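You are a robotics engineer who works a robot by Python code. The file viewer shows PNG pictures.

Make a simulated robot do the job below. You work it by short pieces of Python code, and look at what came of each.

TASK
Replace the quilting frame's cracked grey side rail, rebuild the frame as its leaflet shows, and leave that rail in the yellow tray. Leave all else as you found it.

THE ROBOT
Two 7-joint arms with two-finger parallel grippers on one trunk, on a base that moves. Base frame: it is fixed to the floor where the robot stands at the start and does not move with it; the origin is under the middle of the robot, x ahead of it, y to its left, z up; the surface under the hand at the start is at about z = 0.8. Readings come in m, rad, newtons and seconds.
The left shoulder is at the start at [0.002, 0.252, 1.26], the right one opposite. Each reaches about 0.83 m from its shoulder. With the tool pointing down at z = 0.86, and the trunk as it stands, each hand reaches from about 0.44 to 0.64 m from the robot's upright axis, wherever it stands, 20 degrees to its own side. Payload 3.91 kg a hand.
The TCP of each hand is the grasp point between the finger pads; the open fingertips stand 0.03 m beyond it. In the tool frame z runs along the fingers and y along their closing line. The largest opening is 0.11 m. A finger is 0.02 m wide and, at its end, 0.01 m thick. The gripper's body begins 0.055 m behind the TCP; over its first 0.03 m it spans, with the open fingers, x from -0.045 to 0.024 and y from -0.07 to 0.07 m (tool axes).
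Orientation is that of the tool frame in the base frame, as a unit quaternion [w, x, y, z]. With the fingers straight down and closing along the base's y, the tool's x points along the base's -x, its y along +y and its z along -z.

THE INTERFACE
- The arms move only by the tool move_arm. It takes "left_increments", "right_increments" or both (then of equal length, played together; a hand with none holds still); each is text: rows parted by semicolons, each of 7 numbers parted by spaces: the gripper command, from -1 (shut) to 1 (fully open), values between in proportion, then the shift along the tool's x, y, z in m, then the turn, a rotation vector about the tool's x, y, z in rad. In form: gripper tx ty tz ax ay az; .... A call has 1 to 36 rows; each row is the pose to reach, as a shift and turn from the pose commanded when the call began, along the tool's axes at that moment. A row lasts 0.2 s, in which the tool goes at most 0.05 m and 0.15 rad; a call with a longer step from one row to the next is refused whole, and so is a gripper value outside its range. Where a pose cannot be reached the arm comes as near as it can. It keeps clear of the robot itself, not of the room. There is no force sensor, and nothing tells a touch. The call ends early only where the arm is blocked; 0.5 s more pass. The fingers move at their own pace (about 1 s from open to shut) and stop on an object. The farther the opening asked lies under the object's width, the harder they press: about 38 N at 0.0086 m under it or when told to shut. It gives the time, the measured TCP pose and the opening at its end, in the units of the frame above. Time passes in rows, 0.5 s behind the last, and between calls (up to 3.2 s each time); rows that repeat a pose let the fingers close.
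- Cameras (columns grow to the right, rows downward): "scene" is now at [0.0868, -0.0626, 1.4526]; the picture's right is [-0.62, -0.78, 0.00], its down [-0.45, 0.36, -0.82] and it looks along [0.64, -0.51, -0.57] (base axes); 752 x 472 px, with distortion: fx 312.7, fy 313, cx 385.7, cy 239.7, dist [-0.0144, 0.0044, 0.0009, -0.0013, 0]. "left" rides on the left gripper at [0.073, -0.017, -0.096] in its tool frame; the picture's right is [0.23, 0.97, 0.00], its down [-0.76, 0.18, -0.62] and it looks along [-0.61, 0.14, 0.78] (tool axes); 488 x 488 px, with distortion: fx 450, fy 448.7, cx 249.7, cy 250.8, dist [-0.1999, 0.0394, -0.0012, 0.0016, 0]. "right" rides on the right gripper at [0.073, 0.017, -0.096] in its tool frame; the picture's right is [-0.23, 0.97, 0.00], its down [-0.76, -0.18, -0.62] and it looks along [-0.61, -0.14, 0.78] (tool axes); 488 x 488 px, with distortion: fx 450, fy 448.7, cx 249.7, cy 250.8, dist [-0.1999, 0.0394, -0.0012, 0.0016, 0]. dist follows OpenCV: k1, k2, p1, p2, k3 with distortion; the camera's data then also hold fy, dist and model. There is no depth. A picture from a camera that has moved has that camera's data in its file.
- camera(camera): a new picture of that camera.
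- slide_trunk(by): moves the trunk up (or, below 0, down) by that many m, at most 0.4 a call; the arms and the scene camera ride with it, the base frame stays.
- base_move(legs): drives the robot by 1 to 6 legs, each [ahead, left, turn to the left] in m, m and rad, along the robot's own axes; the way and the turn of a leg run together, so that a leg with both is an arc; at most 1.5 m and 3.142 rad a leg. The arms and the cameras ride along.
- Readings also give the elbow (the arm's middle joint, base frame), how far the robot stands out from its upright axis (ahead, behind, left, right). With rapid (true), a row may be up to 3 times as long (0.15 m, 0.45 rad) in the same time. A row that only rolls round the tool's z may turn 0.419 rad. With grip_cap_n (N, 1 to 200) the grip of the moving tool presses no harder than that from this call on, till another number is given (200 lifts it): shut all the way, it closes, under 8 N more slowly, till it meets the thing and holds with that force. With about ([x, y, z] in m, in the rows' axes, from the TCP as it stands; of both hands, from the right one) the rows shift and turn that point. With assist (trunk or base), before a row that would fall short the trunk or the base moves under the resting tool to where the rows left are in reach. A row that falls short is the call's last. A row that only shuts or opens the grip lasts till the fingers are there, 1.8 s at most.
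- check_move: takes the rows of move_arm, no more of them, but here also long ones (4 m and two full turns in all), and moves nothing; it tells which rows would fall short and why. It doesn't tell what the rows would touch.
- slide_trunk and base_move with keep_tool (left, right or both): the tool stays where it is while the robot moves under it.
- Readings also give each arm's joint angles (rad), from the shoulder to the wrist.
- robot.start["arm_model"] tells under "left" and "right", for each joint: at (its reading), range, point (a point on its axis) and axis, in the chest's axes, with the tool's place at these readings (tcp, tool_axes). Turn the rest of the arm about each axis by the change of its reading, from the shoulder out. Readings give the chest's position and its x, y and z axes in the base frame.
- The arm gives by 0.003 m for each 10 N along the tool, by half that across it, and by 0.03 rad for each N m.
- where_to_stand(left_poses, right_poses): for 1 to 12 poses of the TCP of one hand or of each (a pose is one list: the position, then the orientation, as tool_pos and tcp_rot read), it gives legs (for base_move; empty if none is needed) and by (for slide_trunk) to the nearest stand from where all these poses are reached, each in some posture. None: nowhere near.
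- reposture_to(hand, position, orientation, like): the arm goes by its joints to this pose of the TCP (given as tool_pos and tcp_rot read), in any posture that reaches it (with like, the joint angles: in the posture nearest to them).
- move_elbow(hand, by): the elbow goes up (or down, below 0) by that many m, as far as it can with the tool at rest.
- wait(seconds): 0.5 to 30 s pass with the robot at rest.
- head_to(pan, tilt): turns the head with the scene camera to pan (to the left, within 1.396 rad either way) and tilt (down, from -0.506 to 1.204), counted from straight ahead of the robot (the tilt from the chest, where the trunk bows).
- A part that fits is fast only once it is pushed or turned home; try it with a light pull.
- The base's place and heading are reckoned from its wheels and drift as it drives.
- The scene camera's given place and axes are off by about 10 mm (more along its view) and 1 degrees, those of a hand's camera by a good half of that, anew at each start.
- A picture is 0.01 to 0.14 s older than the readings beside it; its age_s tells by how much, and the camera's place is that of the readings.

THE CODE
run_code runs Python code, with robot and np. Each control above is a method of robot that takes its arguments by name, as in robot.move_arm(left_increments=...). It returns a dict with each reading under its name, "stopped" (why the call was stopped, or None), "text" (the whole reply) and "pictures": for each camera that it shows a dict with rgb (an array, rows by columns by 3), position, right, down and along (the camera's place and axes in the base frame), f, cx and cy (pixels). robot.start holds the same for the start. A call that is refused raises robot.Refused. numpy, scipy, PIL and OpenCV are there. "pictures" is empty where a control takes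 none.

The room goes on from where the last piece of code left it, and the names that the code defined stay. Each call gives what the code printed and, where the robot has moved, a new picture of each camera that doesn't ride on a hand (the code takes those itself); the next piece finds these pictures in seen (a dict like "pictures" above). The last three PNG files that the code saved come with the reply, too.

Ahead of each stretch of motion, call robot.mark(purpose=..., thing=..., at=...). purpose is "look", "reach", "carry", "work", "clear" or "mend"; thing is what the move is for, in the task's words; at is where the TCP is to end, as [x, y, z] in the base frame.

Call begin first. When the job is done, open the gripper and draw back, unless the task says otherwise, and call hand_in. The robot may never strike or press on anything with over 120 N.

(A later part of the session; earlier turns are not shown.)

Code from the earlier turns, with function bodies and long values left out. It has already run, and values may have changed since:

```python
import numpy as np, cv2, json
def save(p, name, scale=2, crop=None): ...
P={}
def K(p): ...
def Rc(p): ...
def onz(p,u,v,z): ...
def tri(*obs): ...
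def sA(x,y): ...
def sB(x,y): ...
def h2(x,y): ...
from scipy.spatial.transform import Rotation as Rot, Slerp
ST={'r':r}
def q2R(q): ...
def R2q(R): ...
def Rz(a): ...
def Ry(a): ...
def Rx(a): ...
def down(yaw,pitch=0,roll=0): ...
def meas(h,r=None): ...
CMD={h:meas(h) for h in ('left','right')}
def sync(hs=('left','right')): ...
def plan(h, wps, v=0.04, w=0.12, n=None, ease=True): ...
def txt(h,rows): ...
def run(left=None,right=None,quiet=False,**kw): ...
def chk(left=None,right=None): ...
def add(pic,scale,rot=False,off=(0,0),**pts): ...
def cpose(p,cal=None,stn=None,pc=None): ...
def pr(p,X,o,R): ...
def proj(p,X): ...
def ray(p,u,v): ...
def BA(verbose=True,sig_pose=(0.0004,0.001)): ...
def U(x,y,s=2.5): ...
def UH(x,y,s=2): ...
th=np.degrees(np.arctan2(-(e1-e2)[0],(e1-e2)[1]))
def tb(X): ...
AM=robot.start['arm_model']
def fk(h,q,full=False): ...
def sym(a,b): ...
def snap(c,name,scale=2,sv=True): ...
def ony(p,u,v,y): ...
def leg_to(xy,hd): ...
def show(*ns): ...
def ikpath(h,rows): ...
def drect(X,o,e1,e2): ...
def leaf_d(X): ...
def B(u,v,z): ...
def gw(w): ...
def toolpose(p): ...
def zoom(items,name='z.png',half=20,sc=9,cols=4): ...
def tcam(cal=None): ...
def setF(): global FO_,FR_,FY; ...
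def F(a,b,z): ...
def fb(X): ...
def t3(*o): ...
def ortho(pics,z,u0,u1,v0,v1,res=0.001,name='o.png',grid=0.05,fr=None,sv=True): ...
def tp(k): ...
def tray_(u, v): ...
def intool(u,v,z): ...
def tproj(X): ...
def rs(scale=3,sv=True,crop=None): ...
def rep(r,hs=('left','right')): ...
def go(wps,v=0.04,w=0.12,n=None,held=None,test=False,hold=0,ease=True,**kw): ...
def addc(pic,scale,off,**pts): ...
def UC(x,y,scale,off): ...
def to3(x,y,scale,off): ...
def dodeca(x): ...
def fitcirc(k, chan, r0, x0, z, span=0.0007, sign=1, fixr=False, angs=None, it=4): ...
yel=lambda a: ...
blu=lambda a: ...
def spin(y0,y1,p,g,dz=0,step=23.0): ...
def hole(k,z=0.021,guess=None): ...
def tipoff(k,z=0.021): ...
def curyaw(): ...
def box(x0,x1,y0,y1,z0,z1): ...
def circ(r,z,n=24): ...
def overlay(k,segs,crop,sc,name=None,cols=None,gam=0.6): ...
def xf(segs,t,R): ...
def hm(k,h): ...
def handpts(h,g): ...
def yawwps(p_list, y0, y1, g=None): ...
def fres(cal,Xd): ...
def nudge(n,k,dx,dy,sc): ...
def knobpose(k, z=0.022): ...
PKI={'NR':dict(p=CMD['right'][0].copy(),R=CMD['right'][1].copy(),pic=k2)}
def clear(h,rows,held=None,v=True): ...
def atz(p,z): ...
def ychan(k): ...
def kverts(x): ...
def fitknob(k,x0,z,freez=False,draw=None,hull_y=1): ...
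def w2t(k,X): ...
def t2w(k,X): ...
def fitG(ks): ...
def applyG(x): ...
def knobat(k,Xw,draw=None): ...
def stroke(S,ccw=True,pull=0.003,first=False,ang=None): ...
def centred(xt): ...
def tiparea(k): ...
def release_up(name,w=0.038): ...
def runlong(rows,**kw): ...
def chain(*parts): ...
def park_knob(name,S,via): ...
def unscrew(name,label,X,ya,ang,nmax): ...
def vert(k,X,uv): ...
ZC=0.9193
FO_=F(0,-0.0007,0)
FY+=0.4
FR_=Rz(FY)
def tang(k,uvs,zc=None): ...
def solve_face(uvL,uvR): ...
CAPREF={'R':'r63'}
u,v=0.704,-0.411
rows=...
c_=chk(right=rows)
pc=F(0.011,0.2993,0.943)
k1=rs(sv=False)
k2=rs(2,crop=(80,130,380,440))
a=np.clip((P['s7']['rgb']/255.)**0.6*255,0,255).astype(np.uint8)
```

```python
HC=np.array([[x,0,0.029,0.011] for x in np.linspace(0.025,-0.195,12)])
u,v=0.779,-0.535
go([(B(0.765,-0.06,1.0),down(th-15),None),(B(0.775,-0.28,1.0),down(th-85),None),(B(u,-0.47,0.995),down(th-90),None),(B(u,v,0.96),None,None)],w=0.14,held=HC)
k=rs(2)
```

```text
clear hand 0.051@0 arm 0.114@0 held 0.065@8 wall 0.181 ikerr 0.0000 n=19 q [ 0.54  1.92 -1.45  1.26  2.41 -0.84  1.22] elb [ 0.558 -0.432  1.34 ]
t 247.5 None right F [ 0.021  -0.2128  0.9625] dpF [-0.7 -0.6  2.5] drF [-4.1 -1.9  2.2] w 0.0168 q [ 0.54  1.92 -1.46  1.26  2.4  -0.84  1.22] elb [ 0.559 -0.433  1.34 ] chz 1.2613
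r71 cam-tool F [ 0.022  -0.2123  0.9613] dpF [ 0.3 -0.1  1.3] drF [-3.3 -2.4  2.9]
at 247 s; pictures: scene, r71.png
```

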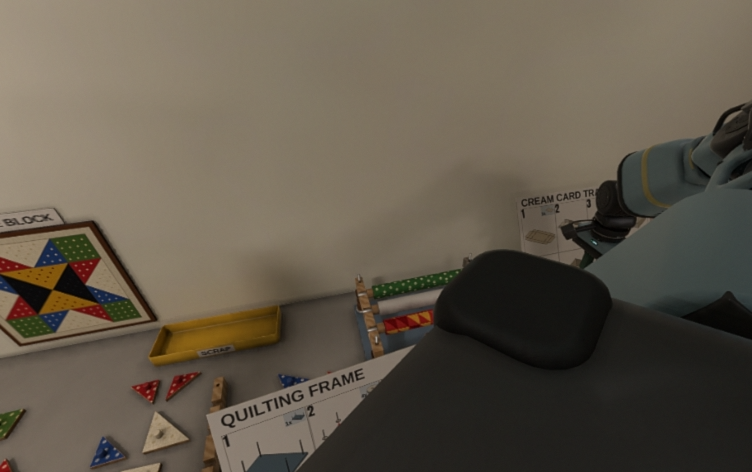

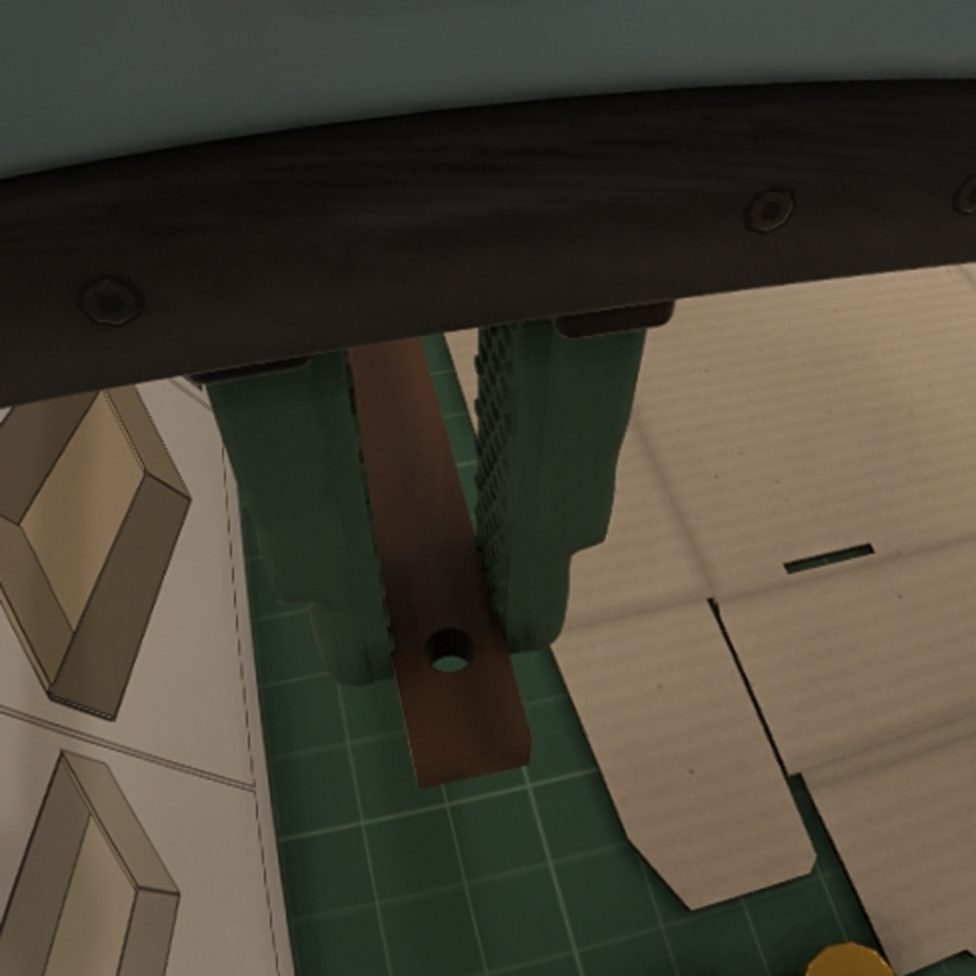

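```python
Rp=down(th-90)
rows=chain(lambda:plan('right',[(B(u,v,0.853),None,None)],v=0.035),[(B(u,v,z),Rp,-1) for z in(0.843,0.836,0.8325,0.831)])
cc=clear('right',rows,HC);assert cc[:,:4].min()>0.004
run(right=rows);k=rs(sv=False)
robot.mark(purpose="clear", thing="left cap strip", at=B(u,v,0.92).tolist())
release_up('capL',0.028)
zoom([(kk,UH(670,955,3)) for kk in ('r70',k,PKI['capL']['pic'])],half=90,sc=3,cols=3)
```

```text
clear hand 0.029@8 arm 0.075@8 held 0.038@7 wall 0.181 ikerr 0.0002 n=9 q [ 0.55  1.6  -1.64  0.98  2.57 -0.7   1.08] elb [ 0.595 -0.418  1.24 ]
t 249.4 None right F [ 0.0214 -0.2121  0.8322] dpF [-0.4  0.1  1.2] drF [-1.2 -1.6  2.2] w 0.0168 q [ 0.54  1.6  -1.63  0.99  2.56 -0.7   1.08] elb [ 0.594 -0.415  1.241] chz 1.2613
r72 cam-tool F [ 0.0235 -0.2128  0.8319] dpF [ 1.7 -0.6  0.9] drF [-4.  -2.   3.2]
r73 cam-tool F [ 0.0234 -0.2129  0.8319] dpF [ 1.6 -0.7  0.9] drF [-4.2 -2.   3.2]
at 250 s; pictures: scene, z.png
```

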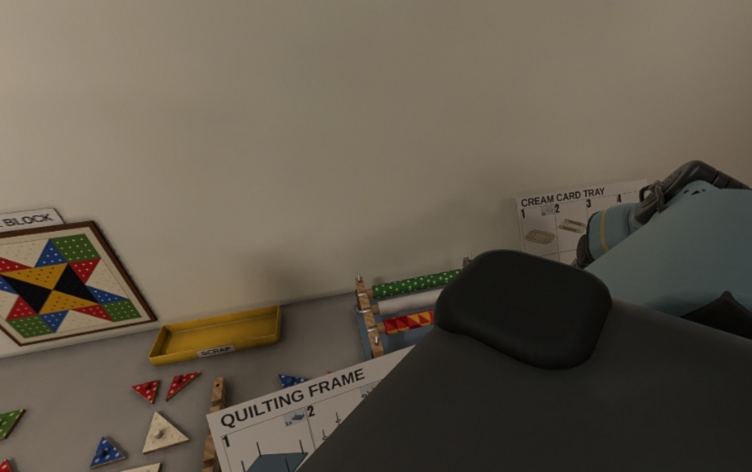

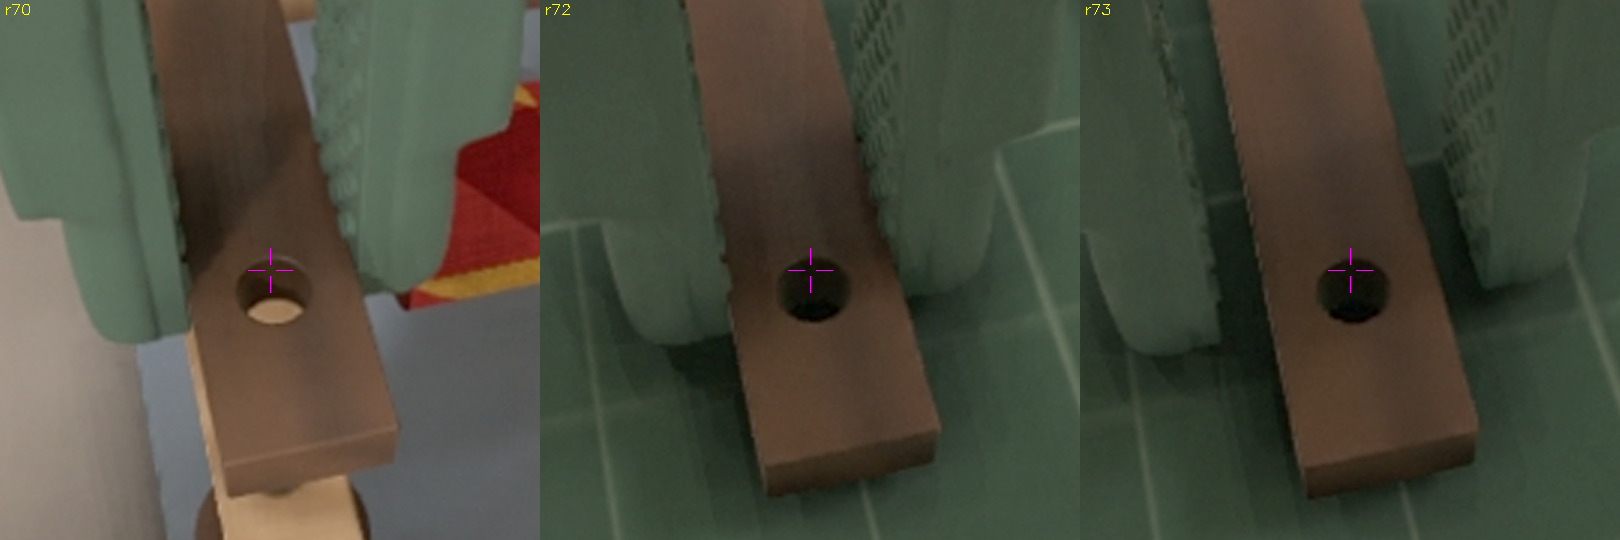

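```python
robot.mark(purpose="reach", thing="red roller", at=F(0.041,0.15,0.925).tolist())
go([(B(u,v,0.87),None,None),(B(0.77,-0.49,0.99),down(th-55),gw(0.045)),(F(0.045,0.01,1.02),down(FY),gw(0.06))],w=0.14)
k=rs(3)
```

```text
clear hand 0.024@0 arm 0.085@0 held 9.000@0 wall 0.171 ikerr 0.0000 n=14 q [ 0.54  1.98 -0.96  1.84  1.85 -1.01  0.52] elb [ 0.555 -0.424  1.366]
t 253.2 None right F [0.0443 0.0097 1.0209] dpF [-0.7 -0.3  0.9] drF [-3.7 -2.5 -0.5] w 0.0602 q [ 0.51  1.99 -0.94  1.84  1.86 -1.    0.52] elb [ 0.558 -0.421  1.372] chz 1.2625
r74 cam-tool F [0.0458 0.0101 1.0209] dpF [0.8 0.1 0.9] drF [-2.8 -2.2  0.4]
at 253 s; pictures: scene, r74.png
```

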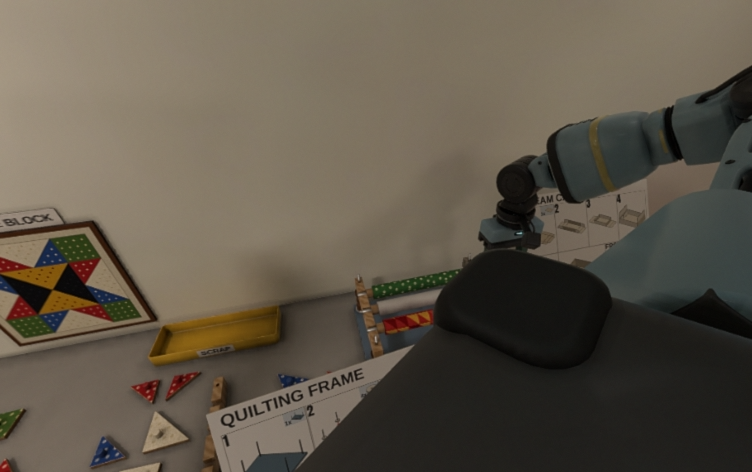

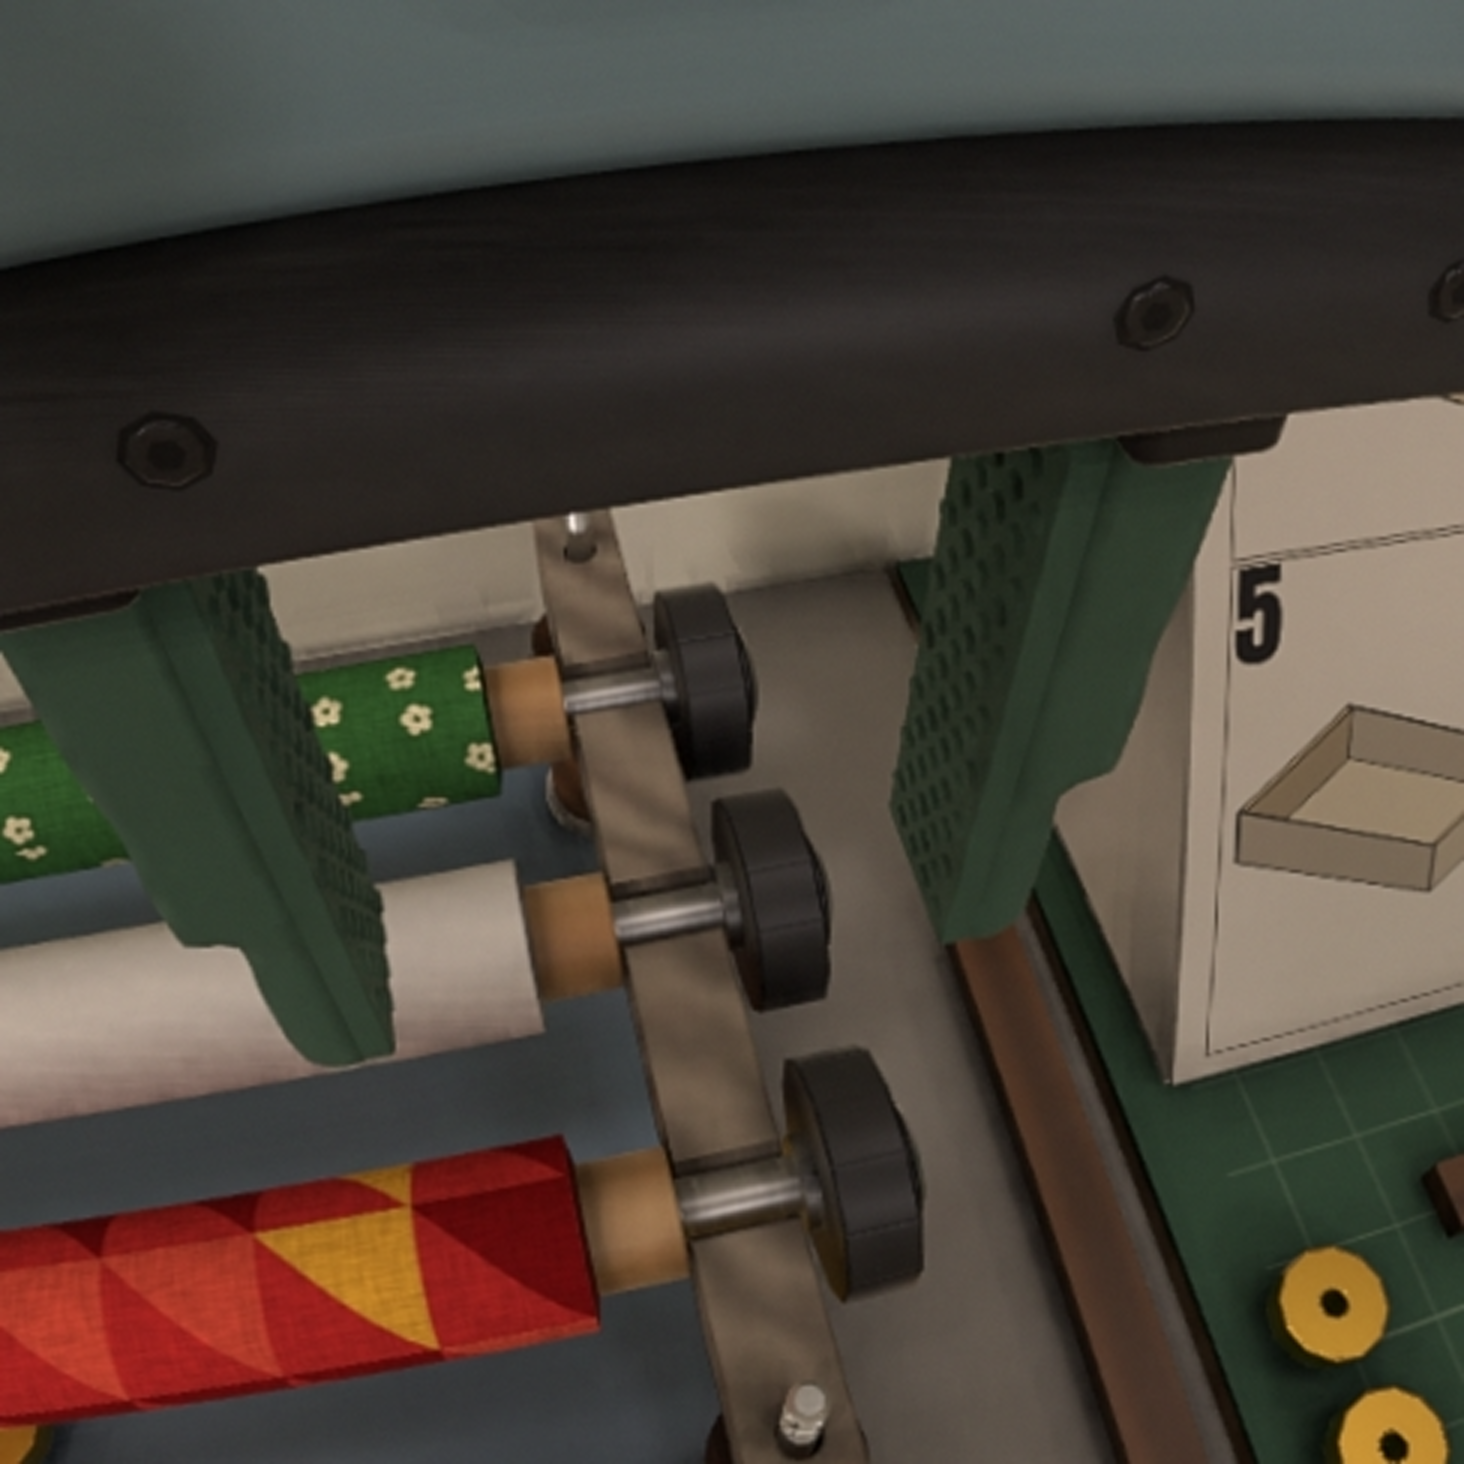

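```python
ortho([k],0.9093,-0.02,0.21,-0.04,0.04,0.00015,'a.png',0.01,fr=True);
save(np.clip((np.rot90(P[k]['rgb'],2)[340:450,180:320]/255.)**0.6*255,0,255).astype(np.uint8),'b.png',9)
for nm,u1,u2 in(('red',(620,1157),(642,1287)),('white',(565,877),(582,993)),('green',(520,661),(533,764))):
    A,b=tang(k,[(UH(*u1,3),-1),(UH(*u2,3),1)]);print(nm,'core',np.linalg.solve(A[:,[0,2]],b-A[:,1]*0.904),np.linalg.solve(A[:,:2],b-A[:,2]*0.011))
A1,b1=tang(k,[(UH(620,1157,3),-1),(UH(642,1287,3),1)]);A2,b2=tang('r57',[(UH(535,875,3),-1),(UH(550,1015,3),1)]);print(np.linalg.lstsq(np.r_[A1,A2],np.r_[b1,b2],rcond=None)[0])
```

```text
red core [0.0402 0.0108] [0.0418 0.8989]
white core [0.0961 0.0109] [0.0971 0.9022]
green core [0.1509 0.0109] [0.1519 0.9027]
[0.0386 0.9092 0.0106]
at 253 s; pictures: a.png, b.png
```

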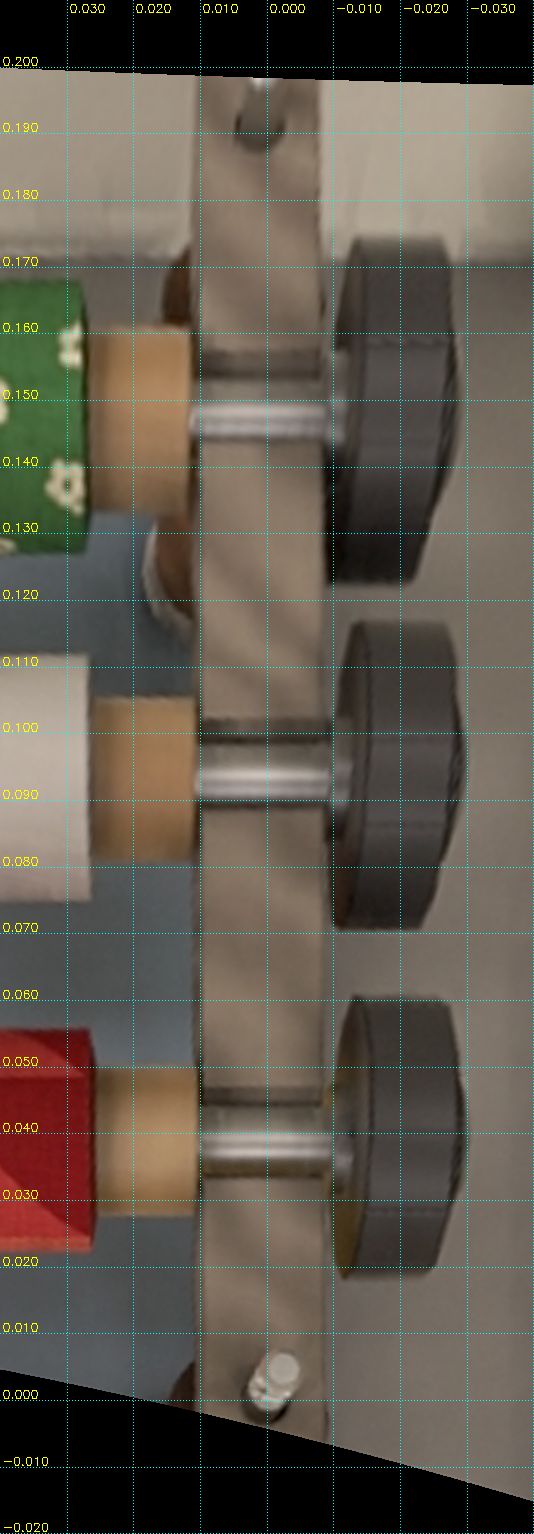

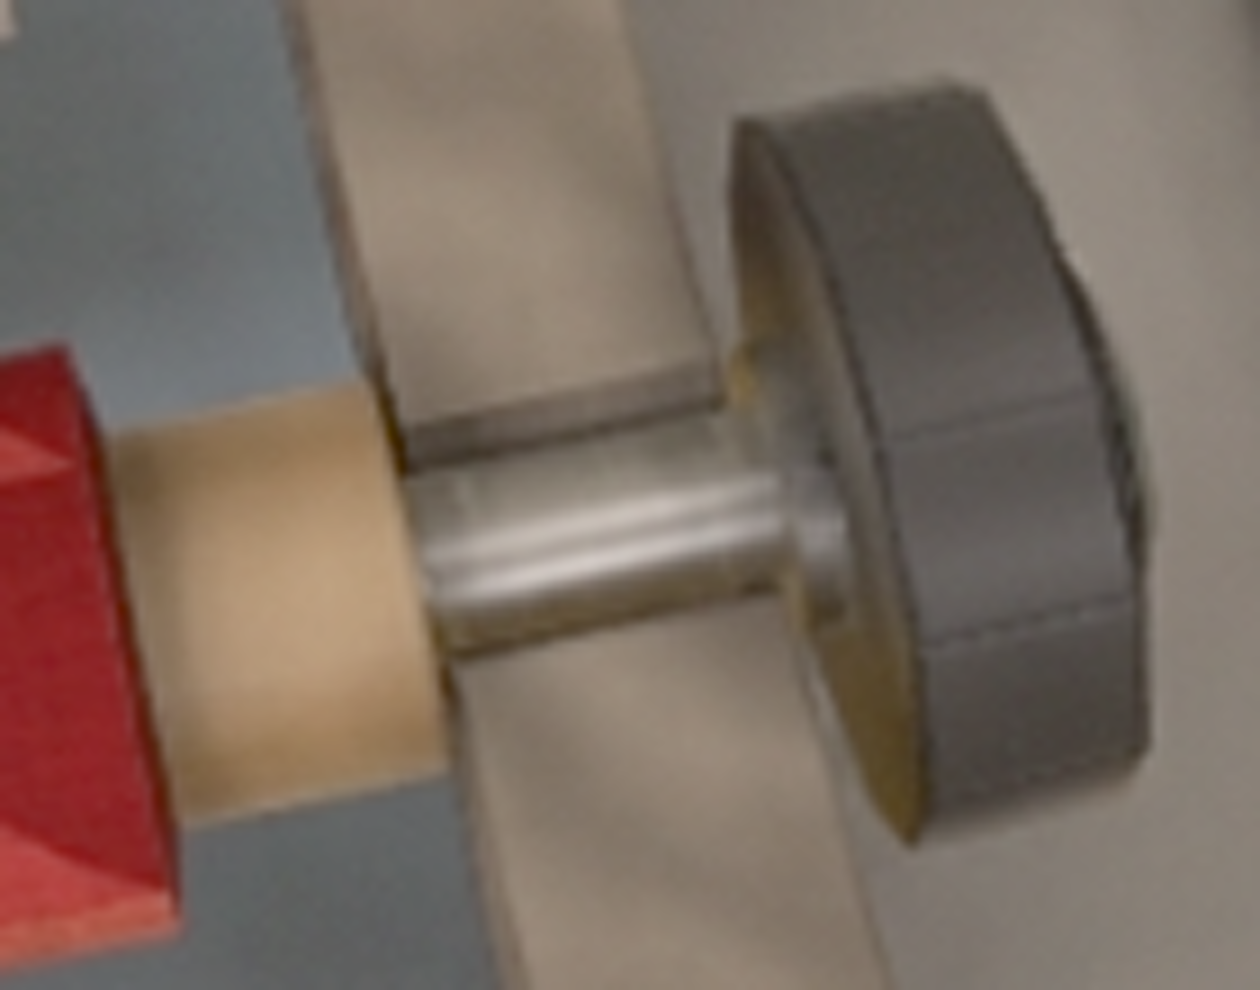

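```python
BG=0.155;AR={'red':0.040,'white':0.095,'green':0.150};ZRG=0.924
go([(F(0.04,BG,1.0),down(FY+90),gw(0.037))],w=0.14)
k=rs(3)
A,b=None,None
ortho([k],0.903,-0.01,0.18,0.09,0.33,0.0003,'a.png',0.01,fr=True);
```

```text
clear hand 0.094@9 arm 0.111@12 held 9.000@0 wall 0.168 ikerr 0.0002 n=13 q [ 0.49  1.61 -0.62  1.99  1.5  -1.33 -0.56] elb [ 0.609 -0.408  1.264]
t 256.3 None right F [0.0407 0.1551 1.0026] dpF [0.7 0.1 2.6] drF [ 4.4 -0.9  5.6] w 0.0377 q [ 0.49  1.61 -0.61  1.99  1.51 -1.33 -0.57] elb [ 0.609 -0.408  1.267] chz 1.2625
r75 cam-tool F [0.0397 0.1553 1.0007] dpF [-0.3  0.3  0.7] drF [ 3.8 -0.9  4.1]
at 256 s; pictures: scene, r75.png, a.png
```

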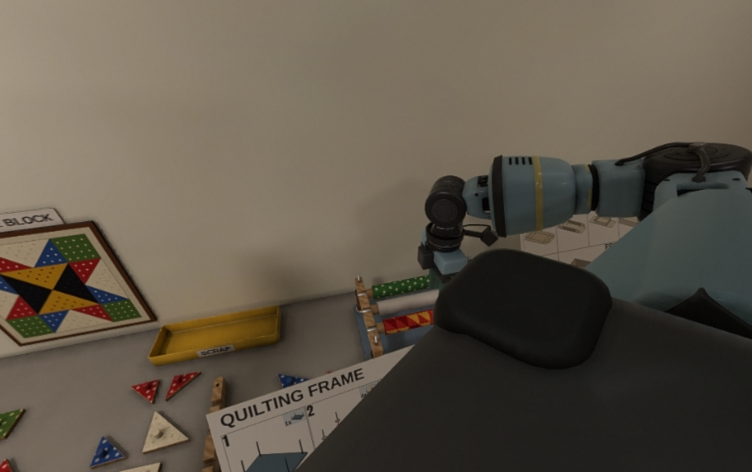

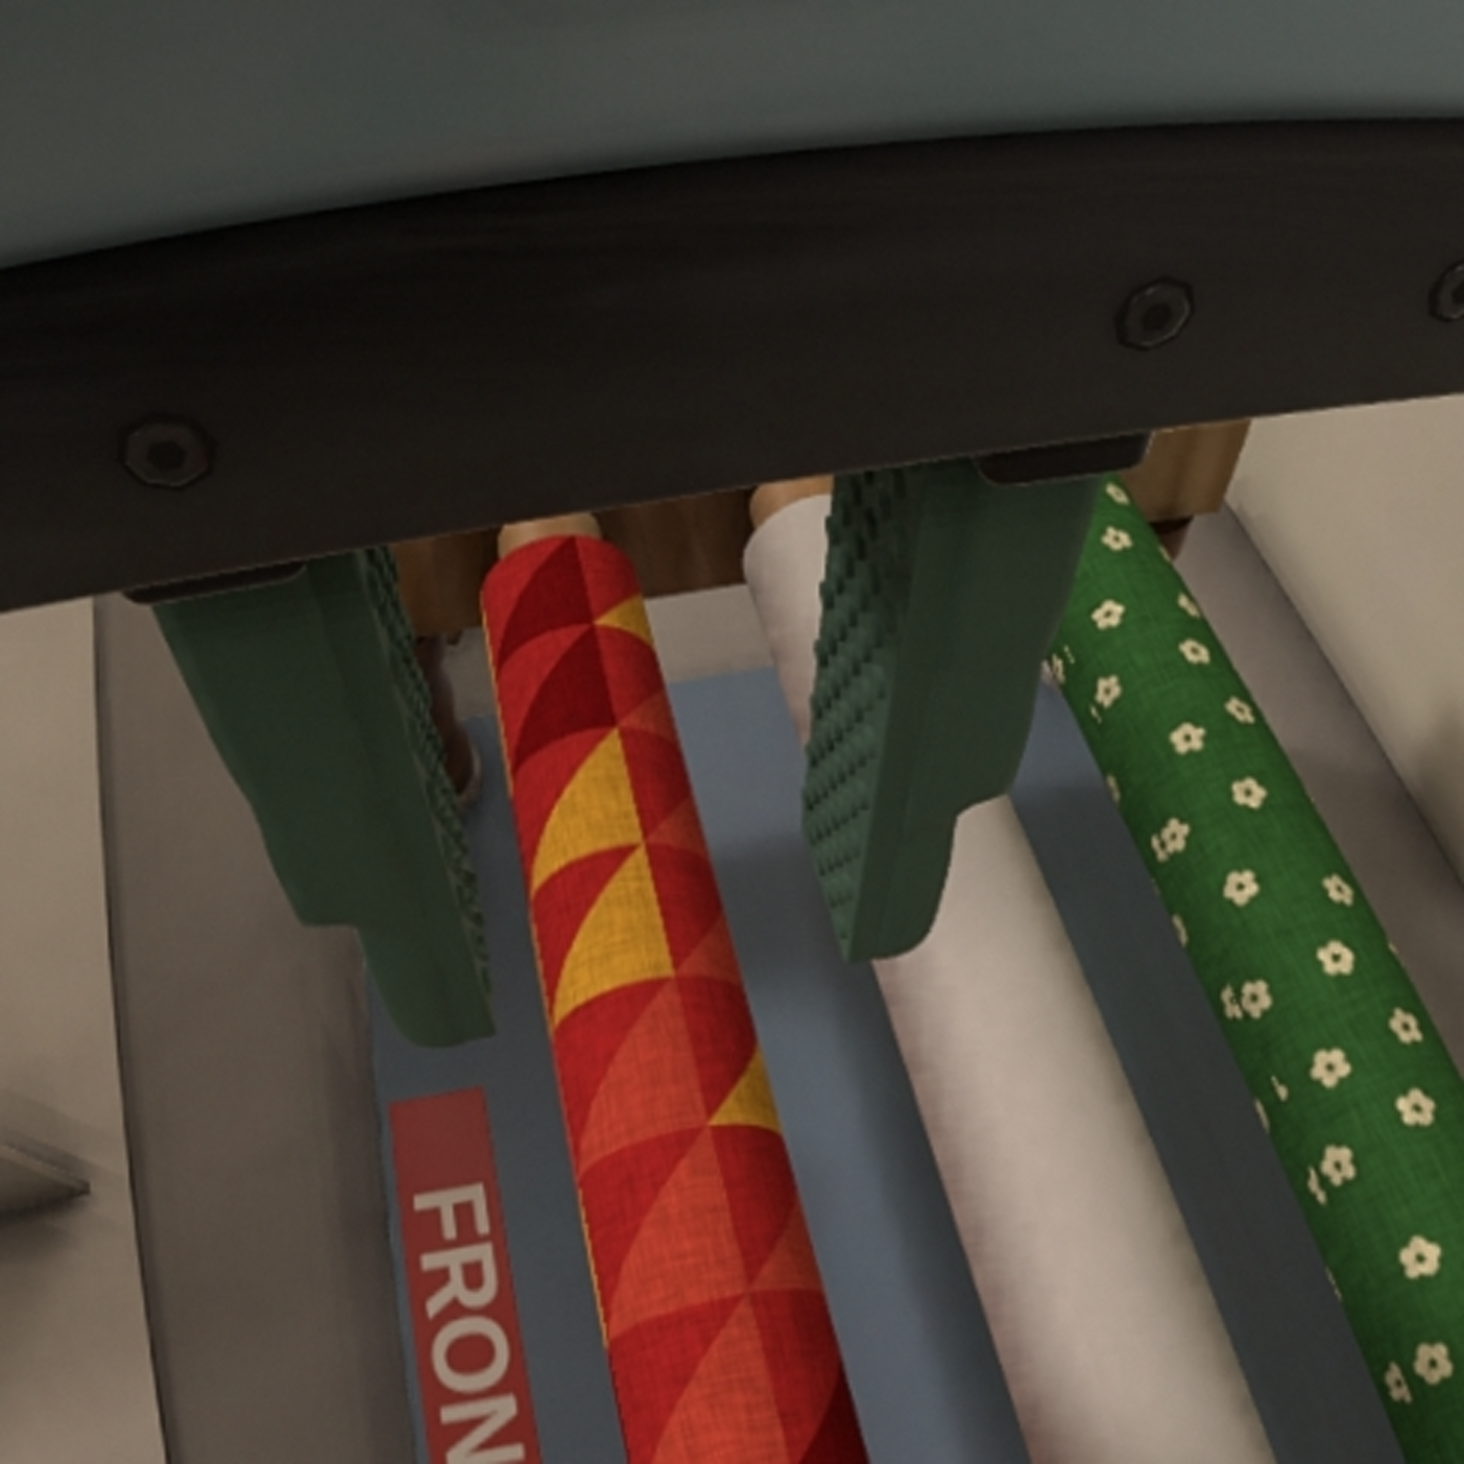

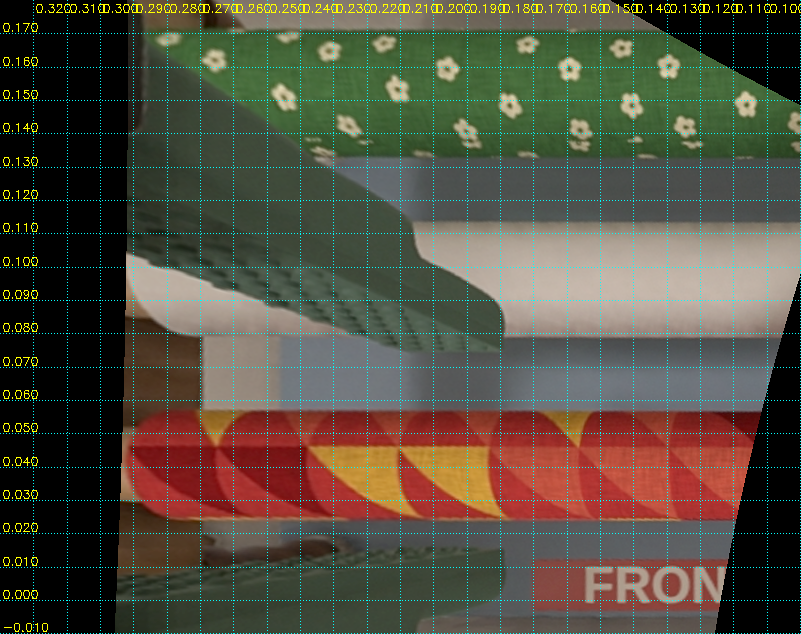

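```python
show('pN1','pN2','pN3','pN4','pF1','pF2','pF3','pF4')
RR={}
def take_roller(nm,da=0.0003,dyaw=-0.25):
    p=F(AR[nm]+da,BG,ZRG-0.001);R=down(FY+90+dyaw)
    go([(p+[0,0,0.03],R,gw(0.037)),(p,None,None)],v=0.018)
    run(right=[(p,R,-1)]);k=rs(sv=False);RR[nm]=dict(p=p,R=R,pic=k)
    robot.mark(purpose="carry", thing=nm+" roller", at=B(0.562,-0.323,0.842).tolist())
    go([(p+[0,0,0.018],None,None)],v=0.006);k2=rs(sv=False)
    im=np.hstack([np.rot90(P[kk]['rgb'],2)[130:,60:400] for kk in(k,k2)]);save(np.clip((im/255.)**0.7*255,0,255).astype(np.uint8),'a.png',2.5)
take_roller('red')
```

```text
pN1 base [ 0.3917 -0.3707  0.8188] tb [ 0.4778 -0.2499  0.8188] [1.  0.8 1.8]
pN2 base [ 0.3803 -0.4192  0.8178] tb [ 0.4801 -0.2997  0.8178] [1.  0.9 1.9]
pN3 base [ 0.3673 -0.4683  0.815 ] tb [ 0.481  -0.3505  0.815 ] [1.1 1.1 2.3]
pN4 base [ 0.3525 -0.5153  0.8189] tb [ 0.4795 -0.3997  0.8189] [1.6 1.7 3.7]
pF1 base [ 0.5657 -0.418   0.8176] tb [ 0.6582 -0.2481  0.8176] [0.6 0.5 1.2]
pF2 base [ 0.5532 -0.4663  0.8175] tb [ 0.6593 -0.298   0.8175] [0.4 0.4 1.1]
pF3 base [ 0.5397 -0.5143  0.8182] tb [ 0.6594 -0.3478  0.8182] [0.4 0.4 1.1]
pF4 base [ 0.5271 -0.5623  0.8183] tb [ 0.6604 -0.3975  0.8183] [0.5 0.4 1.1]
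clear hand 0.097@1 arm 0.064@5 held 9.000@0 wall 0.171 ikerr 0.0002 n=6 q [ 0.41  1.49 -0.69  1.9   1.36 -1.23 -0.56] elb [ 0.616 -0.399  1.222]
t 257.9 None right F [0.0409 0.1543 0.924 ] dpF [ 0.6 -0.7  1. ] drF [2.8 0.3 2.8] w 0.0377 q [ 0.41  1.49 -0.68  1.91  1.36 -1.22 -0.56] elb [ 0.617 -0.401  1.225] chz 1.2625
t 258.4 None right F [0.0406 0.1544 0.924 ] dpF [ 0.3 -0.6  1. ] drF [ 4.4 -0.9 -0. ] w 0.0307 q [ 0.41  1.49 -0.68  1.91  1.36 -1.22 -0.56] elb [ 0.617 -0.401  1.225] chz 1.2625
r76 cam-tool F [0.0392 0.1556 0.9236] dpF [-1.1  0.6  0.6] drF [ 2.8 -1.5 -1.8]
clear hand 0.104@3 arm 0.066@0 held 9.000@0 wall 0.171 ikerr 0.0001 n=4 q [ 0.43  1.52 -0.67  1.93  1.39 -1.25 -0.56] elb [ 0.615 -0.401  1.233]
t 259.7 None right F [0.0399 0.1547 0.9416] dpF [-0.4 -0.3  0.6] drF [5.6 0.7 1.2] w 0.0307 q [ 0.42  1.52 -0.67  1.93  1.4  -1.24 -0.56] elb [ 0.615 -0.402  1.236] chz 1.2625
r77 cam-tool F [0.0408 0.1543 0.9408] dpF [ 0.5 -0.7 -0.2] drF [4.4 2.1 0.8]
at 260 s; pictures: scene, a.png
```

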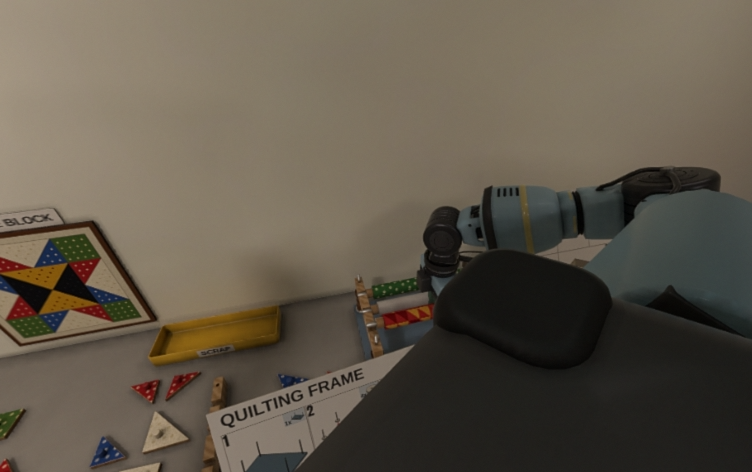

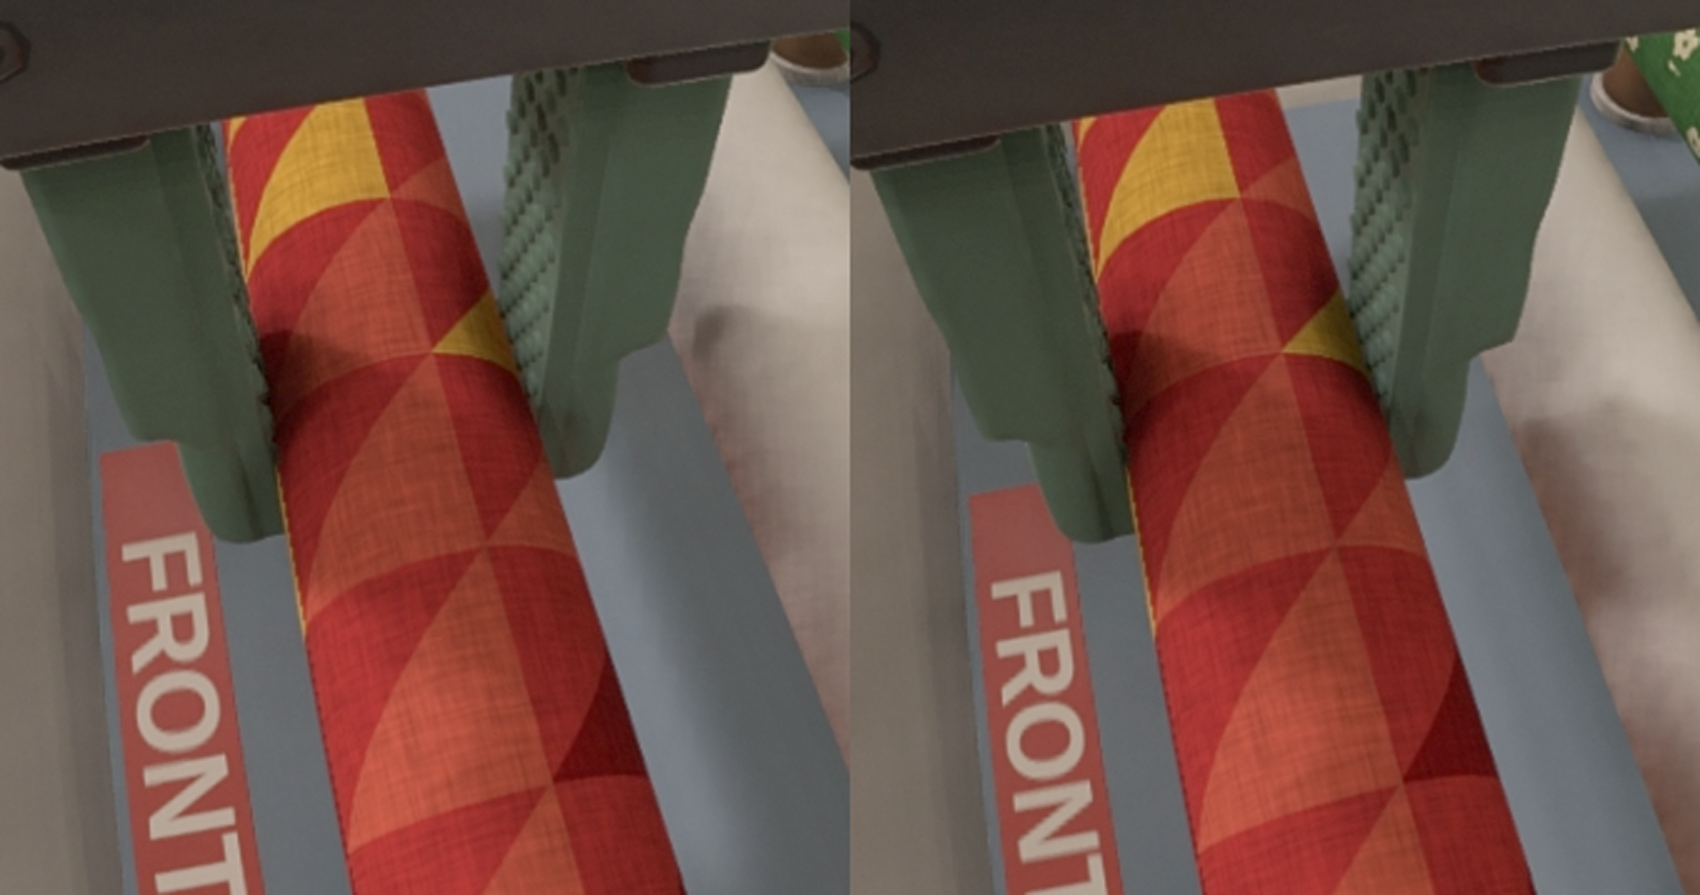

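```python
HR=np.array([[x,0,0.021,0.016] for x in np.linspace(0.125,-0.115,11)]+[[-0.14,0,0.021,0.011],[-0.152,0,0.021,0.006],[0.145,0,0.021,0.012],[0.175,0,0.021,0.022]])
def frame_d(X):
    Y=(np.atleast_2d(X)-FO_)@FR_;lo=np.array([-0.02,-0.032,0.79]);hi=np.array([0.21,0.32,0.9355])
    return np.linalg.norm(np.maximum(0,np.maximum(lo-Y,Y-hi)),axis=1)
def framechk(rows,held,skip=0):
    d=[min((frame_d(p+held[:,:3]@R.T)-held[:,3]).min(),(frame_d(p+handpts('right',g)[:,:3]@R.T)-handpts('right',g)[:,3]).min()) for p,R,g in rows];print('frame',np.round(d,3));return np.array(d)
SL={1:-0.274,2:-0.324,3:-0.374};UR=0.562;RY=th+0.65
def rack_rows(slot,dv=0,roll=0,zend=0.862):
    p=CMD['right'][0];Rr=down(RY,0,roll);vv=SL[slot]+dv
    off=Rr@np.array([0,0,0.021])-down(RY)@np.array([0,0,0.021])
    wps=[(atz(p,0.975),None,None),(B(tb(p)[0]-0.005,-0.22,0.995),down(th+85),None),(B(0.77,-0.32,0.995),down(th+62),None),(B(0.69,-0.39,0.99),down(th+25),None),(B(0.60,-0.395,0.975),down(th+3),None),(B(UR,-0.385,0.925),down(RY),None),(B(UR,vv-0.005,0.90)-off,Rr,None),(B(UR,vv,zend)-off,Rr,None)]
    return plan('right',wps,v=0.035,w=0.14)
rows=rack_rows(2);cc=clear('right',rows,HR);framechk(rows,HR);chk(right=rows);print(np.array([np.r_[x[0],tb(x[1][3])] for x in ikpath('right',rows)]).round(2)[::2])
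```

```text
clear hand 0.047@18 arm 0.057@18 held 0.086@18 wall 0.171 ikerr 0.0001 n=19 q [-0.82  2.13 -0.83  2.3   2.54  0.47 -0.03] elb [ 0.679 -0.309  1.337]
frame [-0.019  0.004  0.021  0.023  0.023  0.023  0.022  0.02   0.019  0.018  0.017  0.012  0.015  0.021  0.024  0.017  0.013  0.012  0.012]
every row is in reach
[[ 0.44  1.55 -0.65  1.95  1.43 -1.27 -0.56  0.61 -0.4   1.24]
 [ 0.42  1.8  -0.72  1.98  1.62 -1.11 -0.58  0.59 -0.42  1.32]
 [ 0.44  1.97 -0.93  1.95  1.77 -0.91 -0.54  0.57 -0.42  1.37]
 [ 0.47  2.08 -1.1   1.95  1.87 -0.79 -0.45  0.54 -0.42  1.39]
 [ 0.48  2.16 -1.24  2.    1.93 -0.67 -0.28  0.53 -0.42  1.42]
 [ 0.48  2.24 -1.38  2.05  1.98 -0.56 -0.12  0.51 -0.41  1.43]
 [ 0.39  2.31 -1.52  2.2   1.93 -0.33  0.15  0.51 -0.4   1.46]
 [-0.21  2.24 -1.4   2.28  1.9   0.2   0.38  0.61 -0.34  1.43]
 [-0.59  2.21 -1.07  2.36  2.35  0.41  0.09  0.66 -0.31  1.38]
 [-0.82  2.13 -0.83  2.3   2.54  0.47 -0.03  0.68 -0.31  1.34]]
at 260 s; pictures: scene
```

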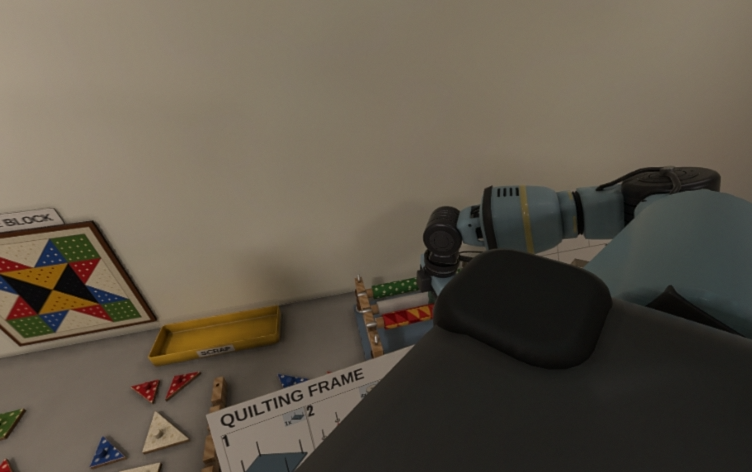

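```python
def ikpath(h,rows,q0=None):
    r=ST['r'];q=np.array(r[h+'_joint angles'],float) if q0 is None else np.array(q0);cp=np.array(r['chest position']);cR=np.array(r['chest axes']).T
    lim=np.array(AM[h]['range']);out=[]
    for p,R,g in rows:
        pt=cR.T@(p-cp);Rt=cR.T@R
        for it in range(60):
            t,Rr,pts,ax=fk(h,q,True);u,s,vt=np.linalg.svd(Rr);Rr=u@vt
            e=np.r_[pt-t,0.3*Rot.from_matrix(Rt@Rr.T).as_rotvec()]
            if np.linalg.norm(e)<2e-4: break
            J=np.r_[np.cross(ax,t-pts).T,0.3*ax.T];dq=J.T@np.linalg.solve(J@J.T+2e-4*np.eye(6),e)
            q=np.clip(q+dq*min(1,0.2/np.abs(dq).max()),lim[:,0],lim[:,1])
        out.append((q.copy(),(cR@pts.T).T+cp,np.linalg.norm(e)))
    return out
def swivel(h,q,row,dz):
    q=np.array(q);z0=ikpath(h,[row],q)[0][1][3][2]
    for it in range(200):
        q,pts,e=ikpath(h,[row],q)[0];err=z0+dz-pts[3][2]
        if abs(err)<0.003: break
        t,Rr,pp,ax=fk(h,q,True);J=np.r_[np.cross(ax,t-pp).T,ax.T];n=np.linalg.svd(J)[2][-1]
        g=(fk(h,q+1e-3*n,True)[2][3][2]-pp[3][2]);q=q+np.sign(g*err)*n*0.02
    return q
def armd(pts):
    f=np.linspace(0,1,13)[:,None];return min(leaf_d(pts[3]+f*(pts[5]-pts[3])).min(),leaf_d(pts[1]+f*(pts[3]-pts[1])).min())-0.068
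ik=ikpath('right',rows)
for i0,dz in((1,-0.06),(1,-0.1),(9,-0.15),(9,-0.2)):
    q=swivel('right',ik[i0][0],rows[i0],dz);fw=ikpath('right',rows[i0:]+[(B(UR,SL[2],0.842),down(RY),-1)],q);bk=ikpath('right',rows[::-1]+[(F(0.04,BG,0.924),down(FY+90),-1)],fw[-1][0])
    print(i0,dz,'q6',np.round([x[0][5] for x in fw],1),'arm',round(min(armd(x[1]) for x in fw),3),'end',fw[-1][0].round(2),tb(fw[-1][1][3]).round(2),'back arm',round(min(armd(x[1]) for x in bk),3),tb(bk[-1][1][3]).round(2))
```

```text
1 -0.06 q6 [-1.4 -1.6 -1.6 -1.7 -1.7 -1.8 -1.8 -1.8 -1.8 -1.9 -1.9 -1.7 -1.4 -1.2 -1.2 -1.2 -1.2 -1.2 -1.1] arm 0.052 end [ 1.92  2.46 -2.5   2.25  0.89 -1.12  0.65] [ 0.34 -0.47  1.18] back arm 0.057 [ 0.62 -0.39  1.24]
1 -0.1 q6 [-1.4 -1.6 -1.6 -1.7 -1.7 -1.8 -1.8 -1.8 -1.8 -1.9 -1.9 -1.7 -1.4 -1.2 -1.2 -1.2 -1.2 -1.2 -1.1] arm 0.052 end [ 1.92  2.46 -2.5   2.25  0.89 -1.12  0.65] [ 0.34 -0.47  1.18] back arm 0.057 [ 0.62 -0.39  1.24]
9 -0.15 q6 [-1.3 -1.2 -1.2 -1.2 -1.1 -1.1 -1.1 -1.1 -1.  -1.  -1. ] arm 0.052 end [ 1.79  2.33 -2.5   2.25  0.89 -1.    0.77] [ 0.37 -0.48  1.21] back arm 0.057 [ 0.62 -0.39  1.24]
9 -0.2 q6 [-1.4 -1.4 -1.4 -1.4 -1.4 -1.2 -1.2 -1.2 -1.2 -1.2 -1.1] arm 0.052 end [ 1.92  2.46 -2.5   2.25  0.89 -1.12  0.65] [ 0.34 -0.47  1.18] back arm 0.057 [ 0.62 -0.39  1.24]
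at 260 s; pictures: none, as the robot has not moved
```

```python
r=run(right=rows[:13]);k=rs(2)
cc=clear('right',rows[13:],HR)
```

```text
t 262.9 None right F [-0.1337 -0.0674  0.9783] dpF [-0.5 -0.1 -0.1] drF [1.6 2.3 3.2] w 0.0306 q [ 0.43  2.31 -1.53  2.2   1.9  -0.36  0.16] elb [ 0.501 -0.401  1.453] chz 1.2625
r78 cam-tool F [-0.1326 -0.0682  0.9774] dpF [ 0.6 -0.9 -1.1] drF [3.  3.  1.2]
clear hand 0.047@5 arm 0.057@5 held 0.086@5 wall 0.375 ikerr 0.0001 n=6 q [-0.82  2.13 -0.83  2.3   2.54  0.47 -0.03] elb [ 0.68  -0.309  1.337]
at 263 s; pictures: scene, r78.png
```

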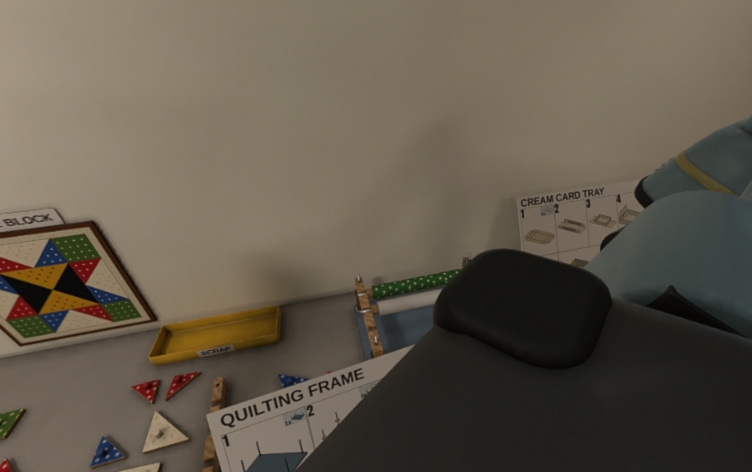

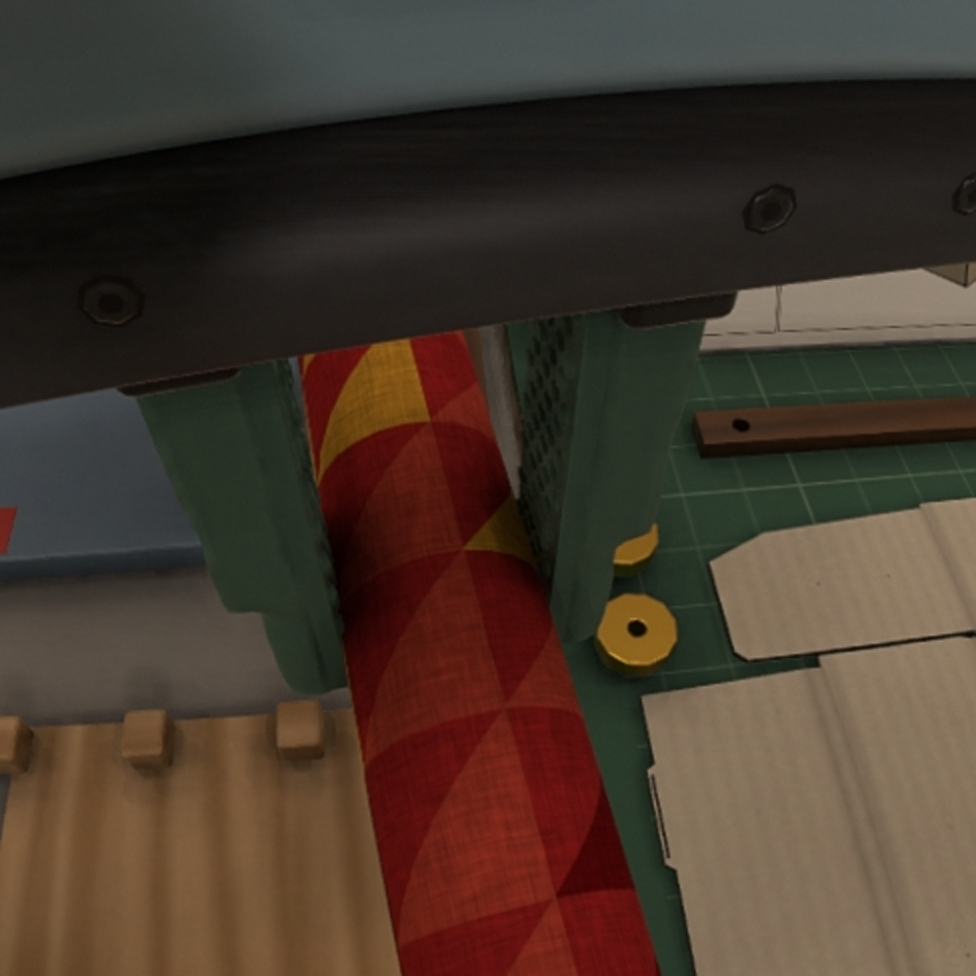

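```python
rows=plan('right',[(B(0.595,-0.395,0.968),down(th+2),None),(B(UR,-0.385,0.925),down(RY),None),(B(UR,SL[2]-0.005,0.895),None,None),(B(UR,SL[2],0.862),None,None)],v=0.022)
cc=clear('right',rows,HR);framechk(rows,HR);run(right=rows);k=rs(2)
```

```text
clear hand 0.047@9 arm 0.057@9 held 0.086@9 wall 0.357 ikerr 0.0001 n=10 q [-0.82  2.13 -0.83  2.3   2.53  0.47 -0.02] elb [ 0.68  -0.308  1.337]
frame [0.017 0.024 0.023 0.025 0.022 0.013 0.013 0.012 0.012 0.012]
t 265.4 None right F [-0.1897  0.0031  0.8614] dpF [ 0.5 -0.8 -0.6] drF [-2.  -0.2  6. ] w 0.0306 q [-0.83  2.14 -0.82  2.3   2.53  0.48 -0.02] elb [ 0.684 -0.309  1.338] chz 1.2625
r79 cam-tool F [-0.191   0.004   0.8613] dpF [-0.8  0.1 -0.7] drF [-0.3 -0.8  3.2]
at 265 s; pictures: scene, r79.png
```

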